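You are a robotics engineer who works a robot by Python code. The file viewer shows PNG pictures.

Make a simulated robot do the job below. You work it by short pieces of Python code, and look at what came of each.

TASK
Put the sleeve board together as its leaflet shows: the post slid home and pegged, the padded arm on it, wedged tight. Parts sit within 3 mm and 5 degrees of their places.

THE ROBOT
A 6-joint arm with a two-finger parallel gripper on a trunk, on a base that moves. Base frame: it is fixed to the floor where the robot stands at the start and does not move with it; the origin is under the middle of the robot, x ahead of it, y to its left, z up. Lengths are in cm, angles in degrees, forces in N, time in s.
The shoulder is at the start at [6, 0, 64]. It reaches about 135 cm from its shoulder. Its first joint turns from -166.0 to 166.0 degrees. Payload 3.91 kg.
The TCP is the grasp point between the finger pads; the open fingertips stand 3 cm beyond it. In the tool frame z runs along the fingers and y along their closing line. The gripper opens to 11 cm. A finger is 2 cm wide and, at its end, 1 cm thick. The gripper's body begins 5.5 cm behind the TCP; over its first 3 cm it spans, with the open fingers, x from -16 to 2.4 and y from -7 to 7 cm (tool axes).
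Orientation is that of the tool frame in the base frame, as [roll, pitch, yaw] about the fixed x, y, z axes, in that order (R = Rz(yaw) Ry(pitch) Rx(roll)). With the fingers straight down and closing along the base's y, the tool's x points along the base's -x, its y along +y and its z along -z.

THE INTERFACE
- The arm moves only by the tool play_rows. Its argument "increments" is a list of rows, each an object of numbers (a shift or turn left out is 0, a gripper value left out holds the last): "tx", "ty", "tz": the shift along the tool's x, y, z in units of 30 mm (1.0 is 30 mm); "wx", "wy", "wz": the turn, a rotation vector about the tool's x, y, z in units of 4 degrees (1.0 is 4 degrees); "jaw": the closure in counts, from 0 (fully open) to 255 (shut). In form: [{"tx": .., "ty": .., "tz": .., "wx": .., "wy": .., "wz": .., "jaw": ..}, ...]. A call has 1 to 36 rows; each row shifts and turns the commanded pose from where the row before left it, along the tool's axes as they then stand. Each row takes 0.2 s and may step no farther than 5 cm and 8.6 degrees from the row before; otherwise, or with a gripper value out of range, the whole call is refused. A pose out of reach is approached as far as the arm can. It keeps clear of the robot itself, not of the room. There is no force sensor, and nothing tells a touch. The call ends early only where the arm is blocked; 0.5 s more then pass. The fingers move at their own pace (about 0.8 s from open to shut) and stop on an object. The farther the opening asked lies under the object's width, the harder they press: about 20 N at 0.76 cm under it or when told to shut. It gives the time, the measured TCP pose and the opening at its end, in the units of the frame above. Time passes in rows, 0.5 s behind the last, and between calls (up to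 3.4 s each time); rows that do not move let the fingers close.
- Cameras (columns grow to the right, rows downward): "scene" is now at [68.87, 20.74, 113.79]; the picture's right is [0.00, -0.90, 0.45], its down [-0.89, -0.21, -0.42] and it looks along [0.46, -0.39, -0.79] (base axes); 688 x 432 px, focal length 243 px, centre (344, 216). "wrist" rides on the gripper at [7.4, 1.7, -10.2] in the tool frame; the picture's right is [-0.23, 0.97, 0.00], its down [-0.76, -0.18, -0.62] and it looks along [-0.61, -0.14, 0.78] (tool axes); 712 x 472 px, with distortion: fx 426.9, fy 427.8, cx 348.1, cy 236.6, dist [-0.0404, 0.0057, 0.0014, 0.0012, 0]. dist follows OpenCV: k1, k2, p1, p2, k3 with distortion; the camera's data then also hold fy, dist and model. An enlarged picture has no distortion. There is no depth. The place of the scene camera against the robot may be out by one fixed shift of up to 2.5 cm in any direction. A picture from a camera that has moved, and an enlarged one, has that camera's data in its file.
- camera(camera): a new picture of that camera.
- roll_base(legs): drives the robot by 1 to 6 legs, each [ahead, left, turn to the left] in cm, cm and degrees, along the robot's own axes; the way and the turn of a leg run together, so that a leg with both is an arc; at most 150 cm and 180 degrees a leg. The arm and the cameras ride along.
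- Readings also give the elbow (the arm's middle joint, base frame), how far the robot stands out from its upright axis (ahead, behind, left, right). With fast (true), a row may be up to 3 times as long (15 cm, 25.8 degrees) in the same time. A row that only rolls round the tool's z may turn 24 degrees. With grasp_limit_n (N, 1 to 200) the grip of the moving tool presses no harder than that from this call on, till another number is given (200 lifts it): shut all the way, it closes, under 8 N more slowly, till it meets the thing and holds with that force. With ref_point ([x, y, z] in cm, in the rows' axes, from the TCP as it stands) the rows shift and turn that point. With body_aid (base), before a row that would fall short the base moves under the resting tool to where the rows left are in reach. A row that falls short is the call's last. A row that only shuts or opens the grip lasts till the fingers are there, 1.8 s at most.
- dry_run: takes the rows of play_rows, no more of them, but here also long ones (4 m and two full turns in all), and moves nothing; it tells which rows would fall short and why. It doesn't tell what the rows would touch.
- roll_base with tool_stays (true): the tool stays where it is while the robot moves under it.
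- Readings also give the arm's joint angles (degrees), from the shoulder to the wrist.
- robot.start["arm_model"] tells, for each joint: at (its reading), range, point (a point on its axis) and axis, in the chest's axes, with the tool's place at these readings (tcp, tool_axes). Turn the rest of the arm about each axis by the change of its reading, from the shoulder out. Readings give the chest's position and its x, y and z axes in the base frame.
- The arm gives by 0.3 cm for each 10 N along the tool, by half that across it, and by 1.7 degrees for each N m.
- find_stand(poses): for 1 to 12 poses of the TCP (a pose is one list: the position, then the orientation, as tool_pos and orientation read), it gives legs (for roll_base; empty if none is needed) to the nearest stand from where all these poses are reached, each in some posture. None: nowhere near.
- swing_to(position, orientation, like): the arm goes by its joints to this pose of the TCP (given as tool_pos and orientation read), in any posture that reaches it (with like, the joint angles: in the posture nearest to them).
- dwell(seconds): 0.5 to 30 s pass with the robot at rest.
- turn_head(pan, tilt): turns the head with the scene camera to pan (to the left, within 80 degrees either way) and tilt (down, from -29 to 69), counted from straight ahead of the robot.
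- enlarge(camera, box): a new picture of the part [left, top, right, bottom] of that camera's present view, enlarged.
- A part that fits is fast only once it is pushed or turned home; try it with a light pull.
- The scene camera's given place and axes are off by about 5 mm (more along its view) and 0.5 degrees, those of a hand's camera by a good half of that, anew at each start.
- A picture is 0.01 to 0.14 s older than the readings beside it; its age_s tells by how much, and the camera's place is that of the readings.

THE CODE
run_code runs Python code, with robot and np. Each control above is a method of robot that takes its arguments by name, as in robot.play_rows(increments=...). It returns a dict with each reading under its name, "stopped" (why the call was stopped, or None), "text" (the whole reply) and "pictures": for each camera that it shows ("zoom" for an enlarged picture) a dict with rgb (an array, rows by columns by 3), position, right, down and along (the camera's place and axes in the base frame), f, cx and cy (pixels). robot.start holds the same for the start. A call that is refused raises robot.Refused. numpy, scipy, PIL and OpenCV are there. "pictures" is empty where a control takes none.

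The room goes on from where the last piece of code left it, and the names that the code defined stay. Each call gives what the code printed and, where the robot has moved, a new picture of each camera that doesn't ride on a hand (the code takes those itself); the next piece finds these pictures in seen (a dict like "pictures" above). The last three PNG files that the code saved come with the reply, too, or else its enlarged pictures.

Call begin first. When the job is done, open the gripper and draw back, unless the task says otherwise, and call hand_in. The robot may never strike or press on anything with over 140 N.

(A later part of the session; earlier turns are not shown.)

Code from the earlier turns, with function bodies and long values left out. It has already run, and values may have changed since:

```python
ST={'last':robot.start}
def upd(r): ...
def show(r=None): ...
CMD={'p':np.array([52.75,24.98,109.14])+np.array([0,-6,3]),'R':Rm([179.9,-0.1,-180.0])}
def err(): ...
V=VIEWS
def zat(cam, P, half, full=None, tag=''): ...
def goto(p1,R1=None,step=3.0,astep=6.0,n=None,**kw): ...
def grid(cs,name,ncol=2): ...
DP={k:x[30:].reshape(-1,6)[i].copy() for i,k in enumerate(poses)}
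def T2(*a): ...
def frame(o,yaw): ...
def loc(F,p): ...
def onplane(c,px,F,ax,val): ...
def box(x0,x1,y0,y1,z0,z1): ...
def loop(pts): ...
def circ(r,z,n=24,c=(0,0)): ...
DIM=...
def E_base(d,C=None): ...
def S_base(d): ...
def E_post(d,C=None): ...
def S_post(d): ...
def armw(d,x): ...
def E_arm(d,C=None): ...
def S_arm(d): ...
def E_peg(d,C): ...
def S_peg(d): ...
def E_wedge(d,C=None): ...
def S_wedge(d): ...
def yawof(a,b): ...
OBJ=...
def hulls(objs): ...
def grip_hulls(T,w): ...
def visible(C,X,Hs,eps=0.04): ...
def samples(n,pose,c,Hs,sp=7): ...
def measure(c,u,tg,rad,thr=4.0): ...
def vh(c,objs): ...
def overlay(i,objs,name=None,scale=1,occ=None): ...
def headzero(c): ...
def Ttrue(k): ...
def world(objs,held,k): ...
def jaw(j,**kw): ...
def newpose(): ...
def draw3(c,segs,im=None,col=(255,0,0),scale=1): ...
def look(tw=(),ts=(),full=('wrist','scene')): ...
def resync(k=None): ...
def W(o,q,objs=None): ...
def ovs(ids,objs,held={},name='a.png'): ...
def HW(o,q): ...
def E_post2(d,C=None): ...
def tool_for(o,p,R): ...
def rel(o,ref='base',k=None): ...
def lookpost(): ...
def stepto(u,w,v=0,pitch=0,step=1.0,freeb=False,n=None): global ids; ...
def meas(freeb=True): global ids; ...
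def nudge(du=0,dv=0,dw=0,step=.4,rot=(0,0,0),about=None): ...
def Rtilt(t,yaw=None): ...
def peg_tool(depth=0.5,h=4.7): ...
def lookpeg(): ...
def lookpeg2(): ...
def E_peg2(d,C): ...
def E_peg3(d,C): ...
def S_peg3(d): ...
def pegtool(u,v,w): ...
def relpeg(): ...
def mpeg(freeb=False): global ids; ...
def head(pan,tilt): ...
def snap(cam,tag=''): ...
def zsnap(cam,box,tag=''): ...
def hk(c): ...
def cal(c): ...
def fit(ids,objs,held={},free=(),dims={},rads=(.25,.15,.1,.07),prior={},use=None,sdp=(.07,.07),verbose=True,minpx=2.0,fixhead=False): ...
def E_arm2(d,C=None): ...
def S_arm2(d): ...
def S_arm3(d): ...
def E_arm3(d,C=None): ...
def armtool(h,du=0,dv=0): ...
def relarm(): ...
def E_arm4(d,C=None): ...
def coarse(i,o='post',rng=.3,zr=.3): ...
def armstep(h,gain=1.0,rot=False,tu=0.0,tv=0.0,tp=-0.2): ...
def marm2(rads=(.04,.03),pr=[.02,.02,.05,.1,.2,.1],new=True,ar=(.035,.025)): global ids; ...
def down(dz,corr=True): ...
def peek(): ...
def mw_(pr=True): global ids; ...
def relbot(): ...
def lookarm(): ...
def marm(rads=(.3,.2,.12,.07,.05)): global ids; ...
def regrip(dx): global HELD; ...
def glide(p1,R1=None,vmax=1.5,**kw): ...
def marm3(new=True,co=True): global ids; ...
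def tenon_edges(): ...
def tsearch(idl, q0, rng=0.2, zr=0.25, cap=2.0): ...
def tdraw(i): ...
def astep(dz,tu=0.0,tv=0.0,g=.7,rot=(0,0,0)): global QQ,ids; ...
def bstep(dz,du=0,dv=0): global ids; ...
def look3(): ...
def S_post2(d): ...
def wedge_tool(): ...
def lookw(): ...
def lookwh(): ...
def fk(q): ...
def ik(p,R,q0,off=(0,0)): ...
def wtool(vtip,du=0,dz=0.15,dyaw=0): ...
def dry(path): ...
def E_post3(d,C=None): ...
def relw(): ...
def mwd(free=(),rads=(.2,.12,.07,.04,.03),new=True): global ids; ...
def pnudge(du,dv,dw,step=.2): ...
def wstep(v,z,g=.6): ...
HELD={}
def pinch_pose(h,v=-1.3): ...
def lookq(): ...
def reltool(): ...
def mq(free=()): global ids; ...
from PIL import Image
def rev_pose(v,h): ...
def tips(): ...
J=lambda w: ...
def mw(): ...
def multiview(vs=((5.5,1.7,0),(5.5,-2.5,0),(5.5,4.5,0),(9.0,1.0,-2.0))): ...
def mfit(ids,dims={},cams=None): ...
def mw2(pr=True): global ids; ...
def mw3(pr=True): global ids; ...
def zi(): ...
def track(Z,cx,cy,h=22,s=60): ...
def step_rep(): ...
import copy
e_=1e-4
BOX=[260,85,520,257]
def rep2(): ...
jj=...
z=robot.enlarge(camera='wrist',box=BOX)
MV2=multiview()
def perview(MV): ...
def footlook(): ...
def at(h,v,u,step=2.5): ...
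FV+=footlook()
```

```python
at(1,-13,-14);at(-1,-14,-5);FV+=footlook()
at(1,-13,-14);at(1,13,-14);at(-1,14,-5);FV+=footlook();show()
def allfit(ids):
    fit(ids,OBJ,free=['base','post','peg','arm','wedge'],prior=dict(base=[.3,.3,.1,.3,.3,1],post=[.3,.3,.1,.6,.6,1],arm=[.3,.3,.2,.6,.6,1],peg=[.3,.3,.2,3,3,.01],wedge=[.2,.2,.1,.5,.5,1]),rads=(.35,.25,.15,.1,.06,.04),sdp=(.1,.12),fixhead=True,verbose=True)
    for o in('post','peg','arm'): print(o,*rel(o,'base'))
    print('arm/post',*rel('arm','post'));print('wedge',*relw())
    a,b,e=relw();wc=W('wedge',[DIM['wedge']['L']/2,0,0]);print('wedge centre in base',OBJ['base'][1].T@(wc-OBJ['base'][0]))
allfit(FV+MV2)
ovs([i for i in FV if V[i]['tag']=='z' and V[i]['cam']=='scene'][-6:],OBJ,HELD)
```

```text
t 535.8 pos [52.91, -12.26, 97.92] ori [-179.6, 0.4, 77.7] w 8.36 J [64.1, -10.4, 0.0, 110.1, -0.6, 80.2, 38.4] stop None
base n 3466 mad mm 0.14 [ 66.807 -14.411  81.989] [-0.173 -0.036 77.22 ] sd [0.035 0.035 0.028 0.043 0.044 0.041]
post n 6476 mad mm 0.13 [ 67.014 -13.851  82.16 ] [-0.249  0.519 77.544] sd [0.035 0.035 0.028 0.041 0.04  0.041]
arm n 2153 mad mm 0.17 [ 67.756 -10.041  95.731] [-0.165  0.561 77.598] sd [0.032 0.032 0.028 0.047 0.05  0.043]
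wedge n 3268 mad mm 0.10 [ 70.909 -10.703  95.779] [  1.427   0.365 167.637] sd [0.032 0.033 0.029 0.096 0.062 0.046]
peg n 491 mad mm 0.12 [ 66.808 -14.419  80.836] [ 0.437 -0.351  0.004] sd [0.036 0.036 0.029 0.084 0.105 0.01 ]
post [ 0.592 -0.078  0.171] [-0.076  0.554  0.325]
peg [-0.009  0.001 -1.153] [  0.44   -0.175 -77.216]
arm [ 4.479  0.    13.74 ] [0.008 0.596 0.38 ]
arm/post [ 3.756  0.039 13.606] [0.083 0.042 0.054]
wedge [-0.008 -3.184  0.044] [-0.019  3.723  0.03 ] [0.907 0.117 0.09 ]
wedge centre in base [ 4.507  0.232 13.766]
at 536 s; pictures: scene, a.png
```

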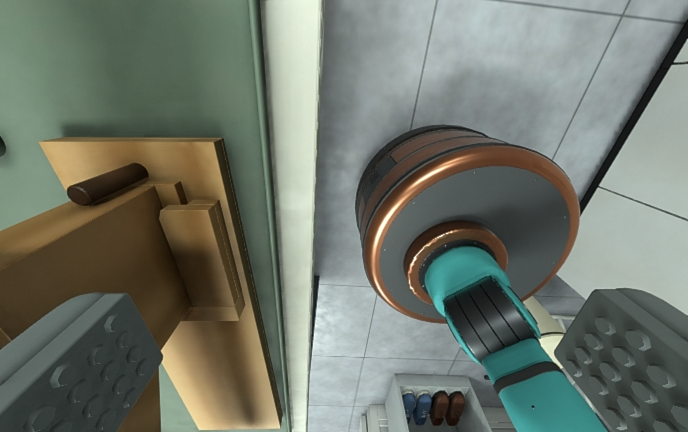

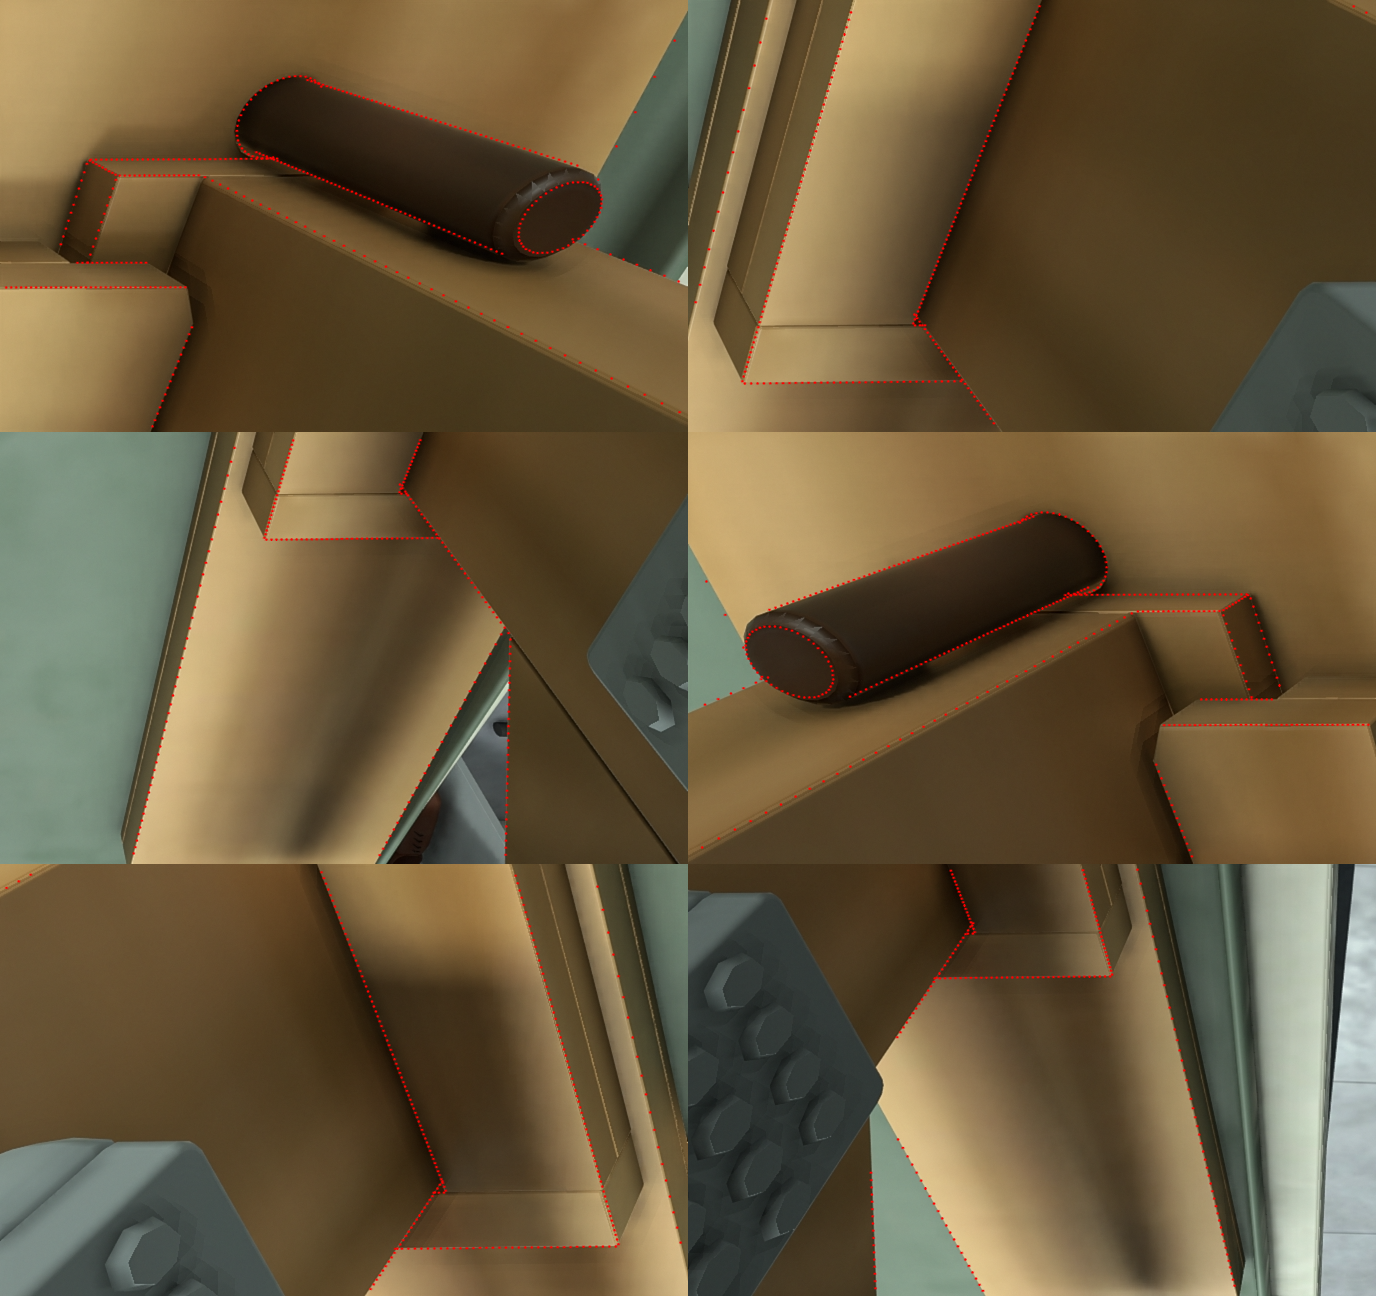

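```python
jaw(0,grasp_limit_n=200)
goto(CMD['p']+[-2,0,22],step=3)
goto(np.array([52,-12,124.0]),Rtilt(10,20),step=3)
head(0,10)
upd(robot.dwell(seconds=3));show()
r=robot.camera(camera='wrist');Image.fromarray(r['pictures']['wrist']['rgb']).save('w_now.png')
f=snap('scene','full');z=zat('scene',W('base',[14,0,7]),24,cal(f),'z')
if z is not None: Image.fromarray(z['rgb']).save('z_now.png')
```

```text
t 547.3 pos [51.98, -12.25, 124.2] ori [-180.0, 10.3, -159.9] w 10.99 J [69.9, -7.0, 0.0, 79.3, 10.8, 107.3, -86.6] stop None
at 547 s; pictures: scene, w_now.png, z_now.png
```

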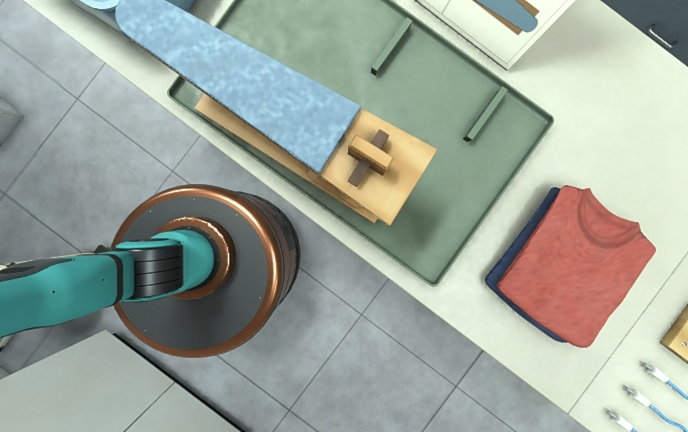

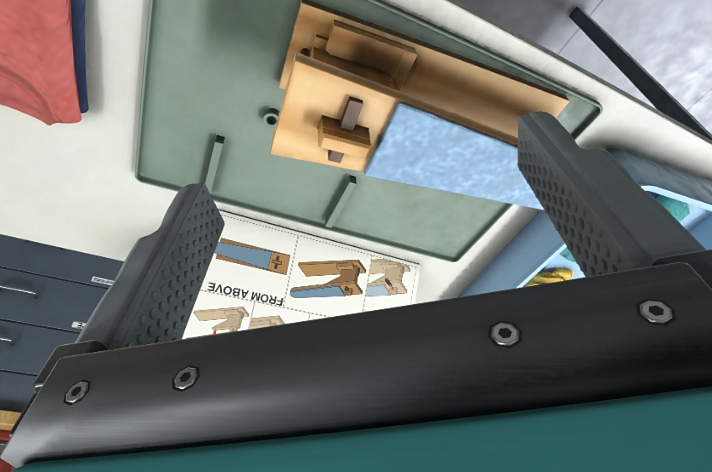

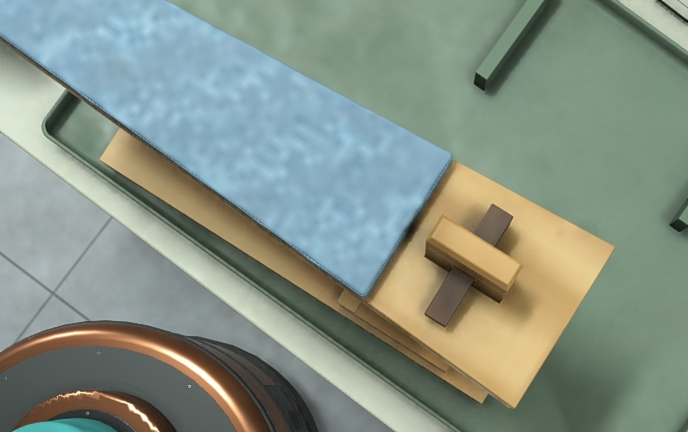

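Request:
hand_in()

```text
Handed in.
```

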